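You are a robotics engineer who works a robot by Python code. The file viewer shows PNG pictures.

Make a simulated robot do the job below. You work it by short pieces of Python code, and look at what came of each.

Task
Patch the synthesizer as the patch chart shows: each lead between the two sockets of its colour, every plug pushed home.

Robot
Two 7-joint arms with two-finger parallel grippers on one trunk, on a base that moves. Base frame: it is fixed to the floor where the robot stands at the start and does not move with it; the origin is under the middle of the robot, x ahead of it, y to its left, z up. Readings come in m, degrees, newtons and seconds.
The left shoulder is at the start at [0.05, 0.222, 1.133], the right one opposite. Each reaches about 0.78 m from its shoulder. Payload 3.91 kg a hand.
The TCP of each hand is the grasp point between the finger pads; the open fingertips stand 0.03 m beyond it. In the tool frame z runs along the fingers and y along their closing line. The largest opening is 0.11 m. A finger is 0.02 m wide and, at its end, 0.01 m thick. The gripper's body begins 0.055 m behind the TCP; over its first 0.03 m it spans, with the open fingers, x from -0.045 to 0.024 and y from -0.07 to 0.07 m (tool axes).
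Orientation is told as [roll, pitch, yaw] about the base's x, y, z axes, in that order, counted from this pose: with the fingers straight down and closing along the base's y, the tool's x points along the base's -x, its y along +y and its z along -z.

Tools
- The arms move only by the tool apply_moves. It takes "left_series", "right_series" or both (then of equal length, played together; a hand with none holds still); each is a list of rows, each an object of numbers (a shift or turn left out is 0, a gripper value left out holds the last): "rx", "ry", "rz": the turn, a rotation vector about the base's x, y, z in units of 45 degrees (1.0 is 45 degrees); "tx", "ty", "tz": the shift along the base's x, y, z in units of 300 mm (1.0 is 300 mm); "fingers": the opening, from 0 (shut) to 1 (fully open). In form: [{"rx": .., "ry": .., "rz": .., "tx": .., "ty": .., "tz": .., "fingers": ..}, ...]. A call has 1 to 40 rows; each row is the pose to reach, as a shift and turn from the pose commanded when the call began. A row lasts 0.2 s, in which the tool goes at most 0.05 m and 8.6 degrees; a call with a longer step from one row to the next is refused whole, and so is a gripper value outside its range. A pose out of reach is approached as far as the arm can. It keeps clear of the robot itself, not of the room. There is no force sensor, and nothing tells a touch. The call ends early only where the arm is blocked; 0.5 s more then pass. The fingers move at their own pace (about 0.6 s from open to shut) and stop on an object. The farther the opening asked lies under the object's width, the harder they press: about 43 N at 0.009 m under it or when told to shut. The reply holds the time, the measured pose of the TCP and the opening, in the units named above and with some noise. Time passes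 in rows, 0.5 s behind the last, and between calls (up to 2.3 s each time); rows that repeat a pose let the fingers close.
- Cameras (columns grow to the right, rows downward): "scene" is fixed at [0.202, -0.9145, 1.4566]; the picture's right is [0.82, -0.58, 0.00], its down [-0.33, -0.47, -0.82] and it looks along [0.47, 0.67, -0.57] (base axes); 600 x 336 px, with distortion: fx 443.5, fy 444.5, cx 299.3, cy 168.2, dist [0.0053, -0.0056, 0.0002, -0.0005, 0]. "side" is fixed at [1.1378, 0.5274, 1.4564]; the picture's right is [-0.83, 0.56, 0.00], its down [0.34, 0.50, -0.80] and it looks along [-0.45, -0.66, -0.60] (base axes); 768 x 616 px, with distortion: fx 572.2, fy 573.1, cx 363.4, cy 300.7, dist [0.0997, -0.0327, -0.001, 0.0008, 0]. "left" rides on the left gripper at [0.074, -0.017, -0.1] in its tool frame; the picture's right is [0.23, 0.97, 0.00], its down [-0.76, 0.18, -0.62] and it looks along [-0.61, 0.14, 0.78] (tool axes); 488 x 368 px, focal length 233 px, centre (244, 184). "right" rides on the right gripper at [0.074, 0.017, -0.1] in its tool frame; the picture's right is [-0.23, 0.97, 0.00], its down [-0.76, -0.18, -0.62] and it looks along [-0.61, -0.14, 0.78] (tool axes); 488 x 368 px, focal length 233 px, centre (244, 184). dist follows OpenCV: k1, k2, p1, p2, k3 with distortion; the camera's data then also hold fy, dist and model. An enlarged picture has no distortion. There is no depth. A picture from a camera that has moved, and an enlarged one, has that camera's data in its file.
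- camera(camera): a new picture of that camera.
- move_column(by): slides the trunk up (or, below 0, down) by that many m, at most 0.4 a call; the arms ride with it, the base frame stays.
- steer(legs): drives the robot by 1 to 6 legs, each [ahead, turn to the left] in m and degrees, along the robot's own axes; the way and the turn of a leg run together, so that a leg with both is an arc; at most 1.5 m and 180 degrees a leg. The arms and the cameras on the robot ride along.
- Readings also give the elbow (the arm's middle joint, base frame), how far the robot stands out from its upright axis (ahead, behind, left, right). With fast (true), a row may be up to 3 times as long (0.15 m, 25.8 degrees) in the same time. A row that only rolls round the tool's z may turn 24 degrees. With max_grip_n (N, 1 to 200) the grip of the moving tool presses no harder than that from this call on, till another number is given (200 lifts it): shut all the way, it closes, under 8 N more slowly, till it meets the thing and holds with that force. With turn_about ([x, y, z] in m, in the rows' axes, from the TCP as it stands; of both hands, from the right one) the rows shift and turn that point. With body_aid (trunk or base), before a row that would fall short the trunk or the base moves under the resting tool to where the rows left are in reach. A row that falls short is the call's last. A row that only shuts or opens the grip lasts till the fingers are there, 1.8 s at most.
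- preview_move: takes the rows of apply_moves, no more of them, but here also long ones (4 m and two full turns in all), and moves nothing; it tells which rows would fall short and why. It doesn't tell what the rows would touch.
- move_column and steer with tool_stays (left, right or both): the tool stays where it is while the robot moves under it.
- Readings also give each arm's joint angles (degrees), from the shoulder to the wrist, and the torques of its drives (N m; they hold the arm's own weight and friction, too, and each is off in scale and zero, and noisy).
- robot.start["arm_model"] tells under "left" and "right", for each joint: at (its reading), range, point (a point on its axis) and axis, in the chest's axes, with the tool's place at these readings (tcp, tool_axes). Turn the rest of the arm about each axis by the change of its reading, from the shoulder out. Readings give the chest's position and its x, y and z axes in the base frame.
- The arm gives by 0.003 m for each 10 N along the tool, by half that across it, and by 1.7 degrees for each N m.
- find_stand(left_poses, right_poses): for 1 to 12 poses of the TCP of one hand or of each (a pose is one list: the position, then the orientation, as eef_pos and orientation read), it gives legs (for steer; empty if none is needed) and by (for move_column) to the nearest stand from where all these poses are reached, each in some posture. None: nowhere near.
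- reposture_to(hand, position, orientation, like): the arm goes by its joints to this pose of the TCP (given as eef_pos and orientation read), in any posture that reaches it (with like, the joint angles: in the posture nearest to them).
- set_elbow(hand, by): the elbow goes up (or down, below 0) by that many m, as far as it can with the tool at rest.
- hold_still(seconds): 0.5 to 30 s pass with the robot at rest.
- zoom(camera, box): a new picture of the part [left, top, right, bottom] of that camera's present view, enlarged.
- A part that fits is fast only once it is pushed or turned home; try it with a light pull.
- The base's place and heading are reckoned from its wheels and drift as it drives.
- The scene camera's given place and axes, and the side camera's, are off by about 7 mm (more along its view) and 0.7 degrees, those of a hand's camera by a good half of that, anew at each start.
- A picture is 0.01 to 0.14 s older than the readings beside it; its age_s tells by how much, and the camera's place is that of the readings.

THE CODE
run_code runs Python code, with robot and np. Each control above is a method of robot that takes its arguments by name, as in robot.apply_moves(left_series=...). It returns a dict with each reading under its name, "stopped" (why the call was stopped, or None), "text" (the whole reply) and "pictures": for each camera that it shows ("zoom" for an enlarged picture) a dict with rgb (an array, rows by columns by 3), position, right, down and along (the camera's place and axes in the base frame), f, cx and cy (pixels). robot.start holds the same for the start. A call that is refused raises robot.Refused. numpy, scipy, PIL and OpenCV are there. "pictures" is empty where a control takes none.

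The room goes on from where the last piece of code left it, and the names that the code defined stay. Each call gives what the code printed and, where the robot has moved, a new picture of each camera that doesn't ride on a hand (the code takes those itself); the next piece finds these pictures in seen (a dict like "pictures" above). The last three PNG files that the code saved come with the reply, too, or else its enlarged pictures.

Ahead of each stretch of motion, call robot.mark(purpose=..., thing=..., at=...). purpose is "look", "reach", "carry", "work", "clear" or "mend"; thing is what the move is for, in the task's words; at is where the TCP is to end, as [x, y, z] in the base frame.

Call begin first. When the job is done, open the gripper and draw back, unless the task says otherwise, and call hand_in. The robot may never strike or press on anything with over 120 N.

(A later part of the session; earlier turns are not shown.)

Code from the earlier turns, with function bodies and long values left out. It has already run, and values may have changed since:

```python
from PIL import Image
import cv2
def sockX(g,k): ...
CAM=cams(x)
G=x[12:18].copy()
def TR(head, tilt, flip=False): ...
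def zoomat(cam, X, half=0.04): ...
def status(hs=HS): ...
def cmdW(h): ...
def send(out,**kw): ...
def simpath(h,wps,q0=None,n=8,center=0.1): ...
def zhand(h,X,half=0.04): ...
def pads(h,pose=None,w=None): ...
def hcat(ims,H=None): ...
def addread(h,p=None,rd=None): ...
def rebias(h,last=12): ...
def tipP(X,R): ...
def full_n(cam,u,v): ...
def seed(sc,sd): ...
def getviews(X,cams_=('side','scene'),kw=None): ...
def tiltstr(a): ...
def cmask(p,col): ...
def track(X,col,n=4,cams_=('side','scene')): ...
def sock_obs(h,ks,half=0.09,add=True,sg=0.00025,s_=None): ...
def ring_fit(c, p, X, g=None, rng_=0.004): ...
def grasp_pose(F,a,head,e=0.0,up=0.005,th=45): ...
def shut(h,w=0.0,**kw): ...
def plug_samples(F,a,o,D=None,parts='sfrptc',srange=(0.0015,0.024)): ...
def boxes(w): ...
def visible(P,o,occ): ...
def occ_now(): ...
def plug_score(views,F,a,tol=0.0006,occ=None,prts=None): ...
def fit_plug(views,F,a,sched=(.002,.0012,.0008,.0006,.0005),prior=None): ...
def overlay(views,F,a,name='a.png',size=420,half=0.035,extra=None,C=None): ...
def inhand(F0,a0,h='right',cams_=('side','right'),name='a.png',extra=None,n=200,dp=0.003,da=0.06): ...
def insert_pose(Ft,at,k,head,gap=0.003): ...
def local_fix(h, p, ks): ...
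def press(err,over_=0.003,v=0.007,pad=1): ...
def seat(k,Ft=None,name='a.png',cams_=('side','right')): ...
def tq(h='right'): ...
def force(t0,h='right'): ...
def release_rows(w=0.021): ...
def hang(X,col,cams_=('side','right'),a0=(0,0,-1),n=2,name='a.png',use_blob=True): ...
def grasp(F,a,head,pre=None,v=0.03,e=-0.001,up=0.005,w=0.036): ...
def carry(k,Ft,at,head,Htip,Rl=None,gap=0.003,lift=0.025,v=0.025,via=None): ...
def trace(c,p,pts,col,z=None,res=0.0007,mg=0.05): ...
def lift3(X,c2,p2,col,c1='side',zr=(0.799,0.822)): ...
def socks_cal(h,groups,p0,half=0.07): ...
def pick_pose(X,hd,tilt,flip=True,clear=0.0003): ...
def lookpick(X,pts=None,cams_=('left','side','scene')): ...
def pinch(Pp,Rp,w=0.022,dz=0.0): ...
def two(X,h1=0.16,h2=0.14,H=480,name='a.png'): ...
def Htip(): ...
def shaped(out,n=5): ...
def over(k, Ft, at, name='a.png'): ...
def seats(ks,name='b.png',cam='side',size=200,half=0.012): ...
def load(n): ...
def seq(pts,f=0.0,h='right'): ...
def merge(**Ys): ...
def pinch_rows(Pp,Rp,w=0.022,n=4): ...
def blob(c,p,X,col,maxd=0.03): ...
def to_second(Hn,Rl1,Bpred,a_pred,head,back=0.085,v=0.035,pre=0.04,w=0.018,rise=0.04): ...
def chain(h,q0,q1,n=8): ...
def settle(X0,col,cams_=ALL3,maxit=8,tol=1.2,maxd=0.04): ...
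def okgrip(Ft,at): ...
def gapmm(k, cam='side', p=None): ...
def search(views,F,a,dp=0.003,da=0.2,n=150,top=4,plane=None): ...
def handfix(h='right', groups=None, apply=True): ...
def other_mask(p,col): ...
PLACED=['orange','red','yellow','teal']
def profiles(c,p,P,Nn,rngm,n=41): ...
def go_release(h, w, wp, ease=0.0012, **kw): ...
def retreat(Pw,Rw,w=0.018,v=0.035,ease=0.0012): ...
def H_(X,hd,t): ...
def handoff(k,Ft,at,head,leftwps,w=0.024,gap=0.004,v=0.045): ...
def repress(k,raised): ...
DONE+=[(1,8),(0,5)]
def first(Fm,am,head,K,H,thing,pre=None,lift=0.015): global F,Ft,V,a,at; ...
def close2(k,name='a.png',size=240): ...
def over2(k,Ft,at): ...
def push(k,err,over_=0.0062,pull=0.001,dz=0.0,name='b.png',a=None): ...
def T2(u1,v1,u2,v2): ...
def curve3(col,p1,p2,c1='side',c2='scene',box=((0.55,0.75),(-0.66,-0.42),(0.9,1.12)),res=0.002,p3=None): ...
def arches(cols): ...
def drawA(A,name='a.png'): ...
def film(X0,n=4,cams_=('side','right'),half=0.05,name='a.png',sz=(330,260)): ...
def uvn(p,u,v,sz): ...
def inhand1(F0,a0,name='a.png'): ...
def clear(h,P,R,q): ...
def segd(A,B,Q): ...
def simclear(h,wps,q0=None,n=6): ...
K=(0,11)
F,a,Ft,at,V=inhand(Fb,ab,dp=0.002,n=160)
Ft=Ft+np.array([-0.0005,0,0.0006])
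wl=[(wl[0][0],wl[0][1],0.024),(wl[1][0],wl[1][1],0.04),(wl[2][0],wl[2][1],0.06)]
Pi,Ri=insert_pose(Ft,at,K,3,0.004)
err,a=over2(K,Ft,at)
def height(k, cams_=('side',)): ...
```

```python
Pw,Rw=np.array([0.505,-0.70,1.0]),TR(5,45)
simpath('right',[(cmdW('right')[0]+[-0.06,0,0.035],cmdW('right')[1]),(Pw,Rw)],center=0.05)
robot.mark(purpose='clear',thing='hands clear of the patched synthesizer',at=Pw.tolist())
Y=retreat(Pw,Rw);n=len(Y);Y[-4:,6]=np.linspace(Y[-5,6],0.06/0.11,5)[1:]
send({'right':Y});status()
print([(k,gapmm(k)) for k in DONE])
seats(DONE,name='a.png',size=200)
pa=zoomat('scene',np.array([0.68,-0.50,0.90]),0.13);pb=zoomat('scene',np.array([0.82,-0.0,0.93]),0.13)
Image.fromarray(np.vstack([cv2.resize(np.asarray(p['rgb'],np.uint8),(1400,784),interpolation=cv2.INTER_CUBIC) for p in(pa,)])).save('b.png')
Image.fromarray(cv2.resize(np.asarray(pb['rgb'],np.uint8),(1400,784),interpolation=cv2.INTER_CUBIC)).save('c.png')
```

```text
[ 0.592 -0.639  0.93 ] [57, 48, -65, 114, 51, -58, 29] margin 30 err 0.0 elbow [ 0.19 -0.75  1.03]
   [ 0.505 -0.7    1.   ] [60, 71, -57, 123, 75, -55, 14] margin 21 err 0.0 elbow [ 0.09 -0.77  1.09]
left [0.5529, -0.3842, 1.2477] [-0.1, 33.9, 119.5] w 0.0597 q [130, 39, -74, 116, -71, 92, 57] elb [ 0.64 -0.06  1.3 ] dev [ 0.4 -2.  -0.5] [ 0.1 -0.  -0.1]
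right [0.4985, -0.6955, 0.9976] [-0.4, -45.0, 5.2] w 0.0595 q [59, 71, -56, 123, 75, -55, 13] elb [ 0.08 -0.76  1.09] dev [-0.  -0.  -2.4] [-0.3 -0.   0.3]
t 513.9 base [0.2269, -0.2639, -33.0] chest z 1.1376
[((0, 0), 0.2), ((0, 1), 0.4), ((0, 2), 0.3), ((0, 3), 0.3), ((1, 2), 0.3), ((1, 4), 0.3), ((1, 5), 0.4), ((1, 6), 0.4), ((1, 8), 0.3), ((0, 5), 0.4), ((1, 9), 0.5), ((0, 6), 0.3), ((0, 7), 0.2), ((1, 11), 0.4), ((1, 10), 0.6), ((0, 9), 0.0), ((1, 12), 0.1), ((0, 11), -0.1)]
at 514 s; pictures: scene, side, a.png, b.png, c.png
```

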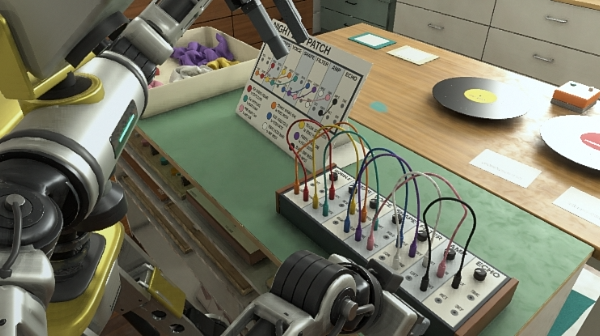

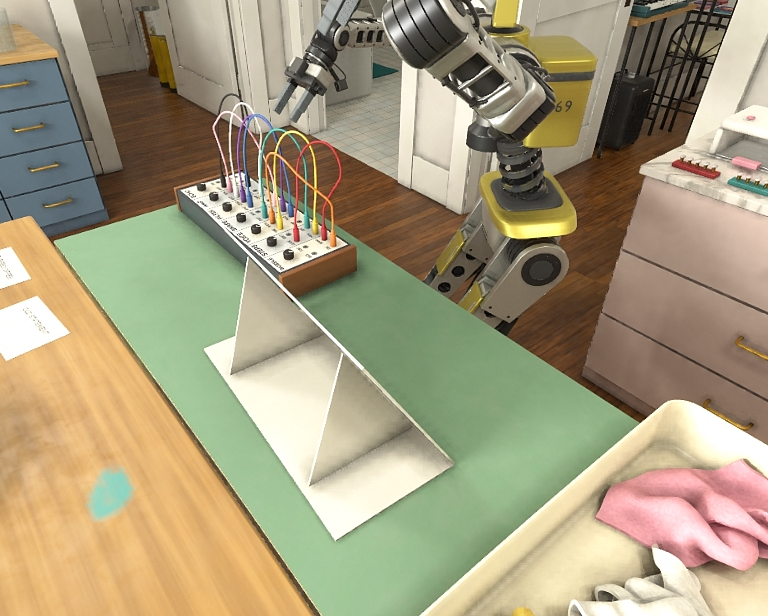

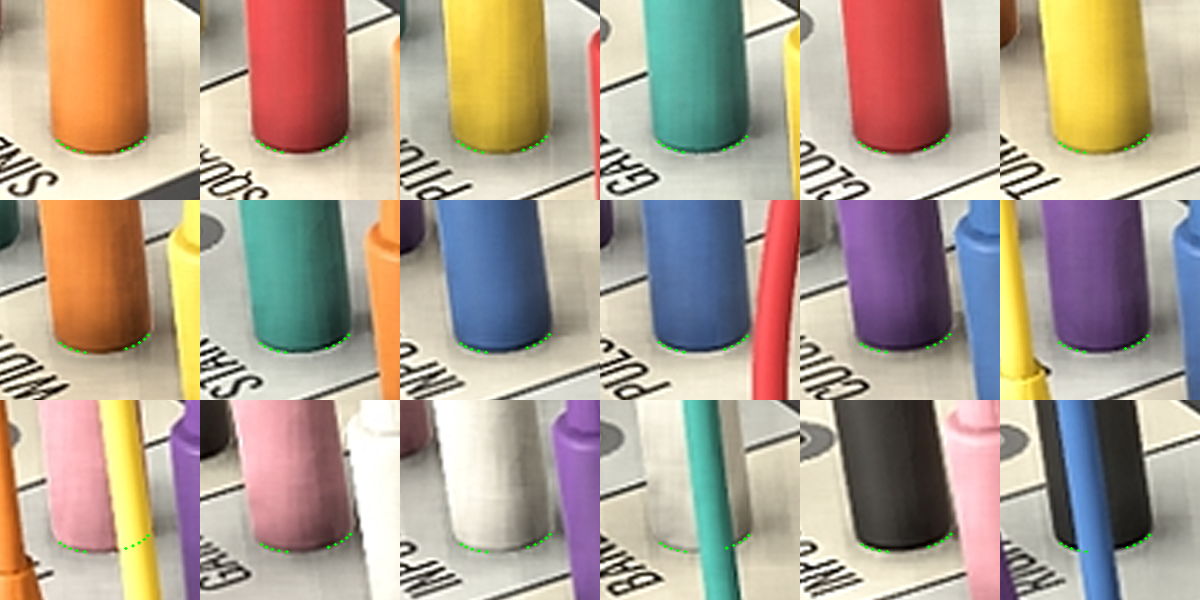

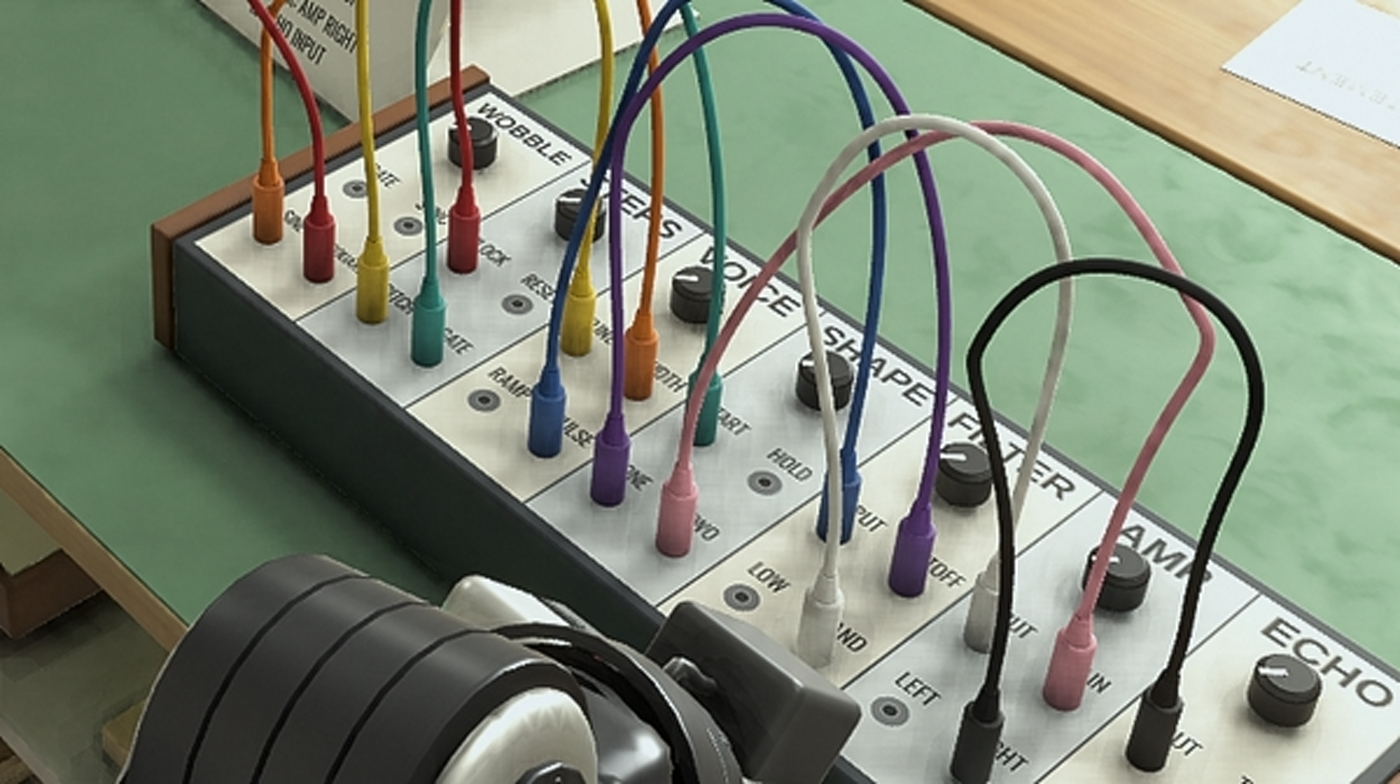

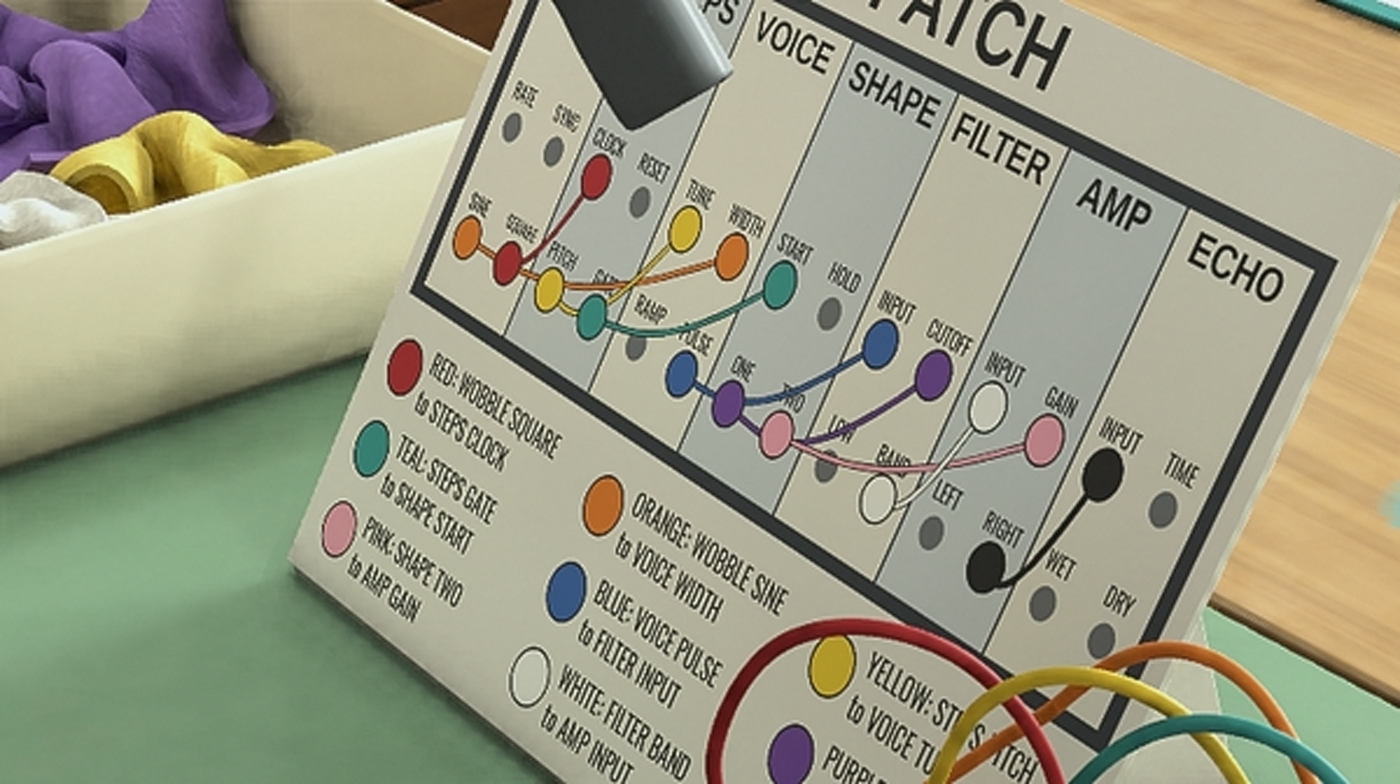

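```python
a0=np.array([0,0,-1.]);zs=np.arange(-0.0012,0.002,0.0001);T=[]
for k in DONE:
    S=sockX(G,k);out=[]
    for c in('side','scene'):
        p=zoomat(c,S+[0,0,0.02],0.02);P,Nn,K_=plug_samples(S,a0,CAM[c][0],parts='r')
        sc=[]
        for z in zs:
            ts,g=profiles(c,p,P+[0,0,z],Nn,0.0001,3);sc.append(np.sqrt(np.maximum(g.max(1),0)).mean())
        out.append(round(float(zs[int(np.argmax(sc))]*1000),1))
        if c=='side': T.append(overlay([(c,p,dict(parts='src'))],S,a0,None,size=220,half=0.012,C=S+[0,0,0.025]))
    print(k,out,end='; ')
Image.fromarray(np.vstack([np.hstack(T[i:i+6]) for i in range(0,18,6)])).save('a.png')
s0=np.asarray(robot.start['pictures']['side']['rgb'],np.uint8);s1=np.asarray(robot.camera(camera='side')['pictures']['side']['rgb'],np.uint8)
c0=np.asarray(robot.start['pictures']['scene']['rgb'],np.uint8);c1=np.asarray(robot.camera(camera='scene')['pictures']['scene']['rgb'],np.uint8)
Image.fromarray(np.hstack([s0,s1])).save('b.png');Image.fromarray(cv2.resize(np.hstack([c0,c1]),None,fx=1.4,fy=1.4)).save('c.png')
```

```text
(0, 0) [-1.2, 0.5]; (0, 1) [-1.2, 0.4]; (0, 2) [-1.2, 0.2]; (0, 3) [0.4, 0.2]; (1, 2) [-1.2, 0.4]; (1, 4) [1.9, -0.3]; (1, 5) [0.2, 0.5]; (1, 6) [0.1, 0.4]; (1, 8) [0.6, 0.2]; (0, 5) [-1.2, 0.4]; (1, 9) [0.6, 0.8]; (0, 6) [0.2, 0.2]; (0, 7) [0.3, 0.2]; (1, 11) [0.5, 0.6]; (1, 10) [0.4, 0.8]; (0, 9) [0.5, 0.5]; (1, 12) [0.3, 0.7]; (0, 11) [0.3, 0.7];
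at 514 s; pictures: a.png, b.png, c.png
```

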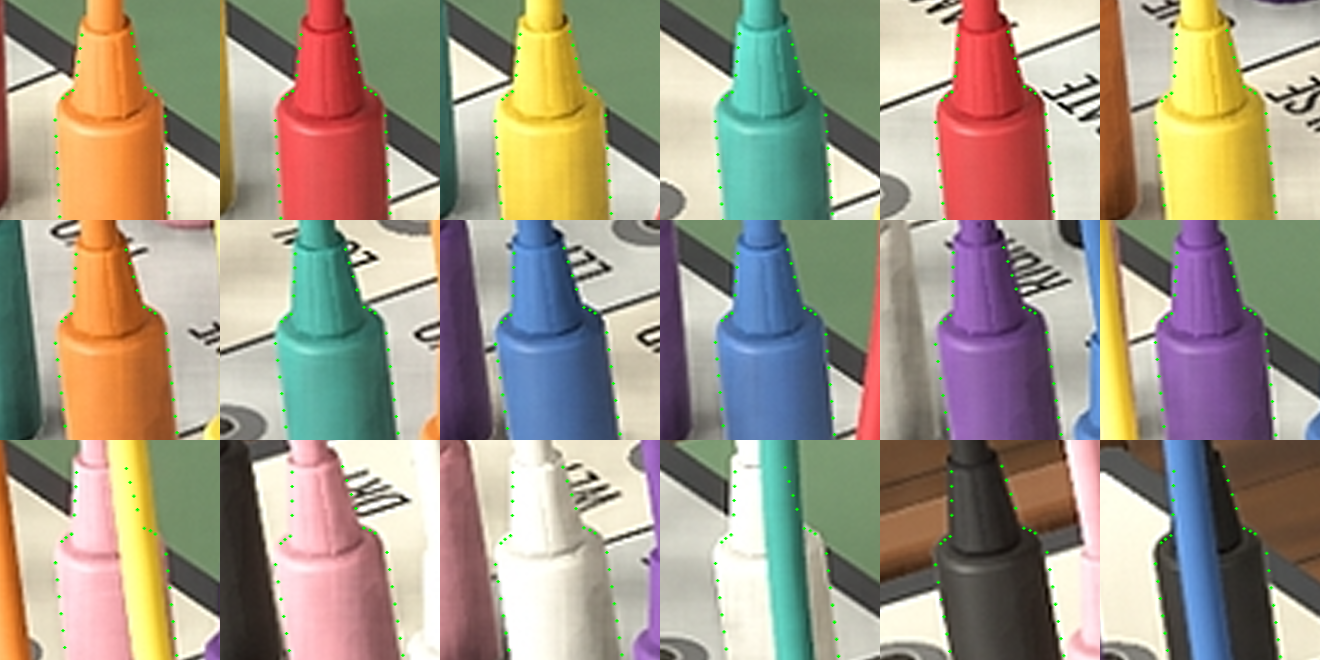

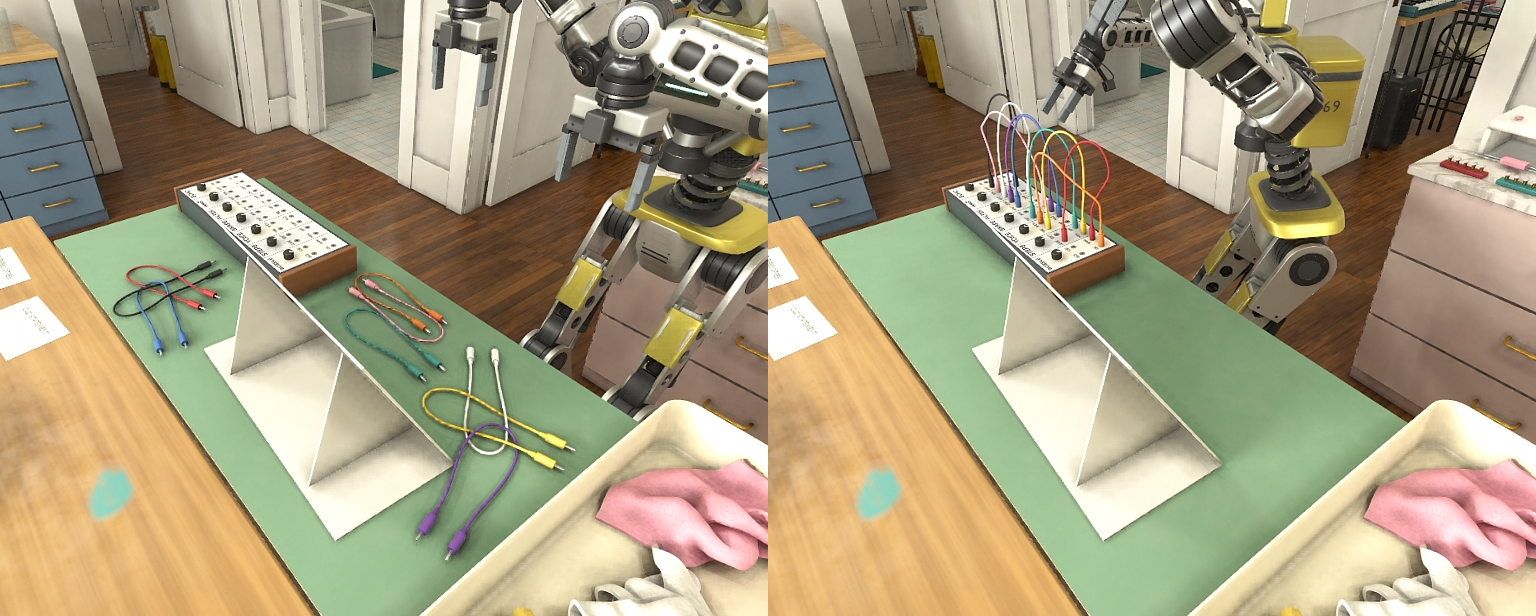

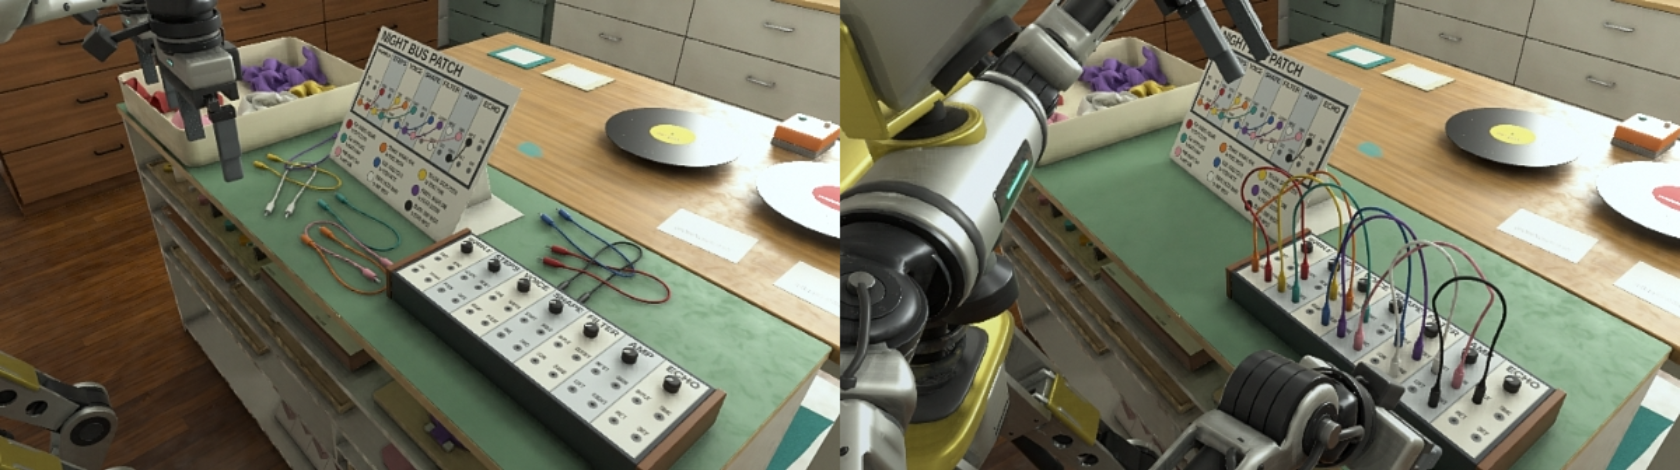

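Request:
hand_in()

```text
Handed in.
```

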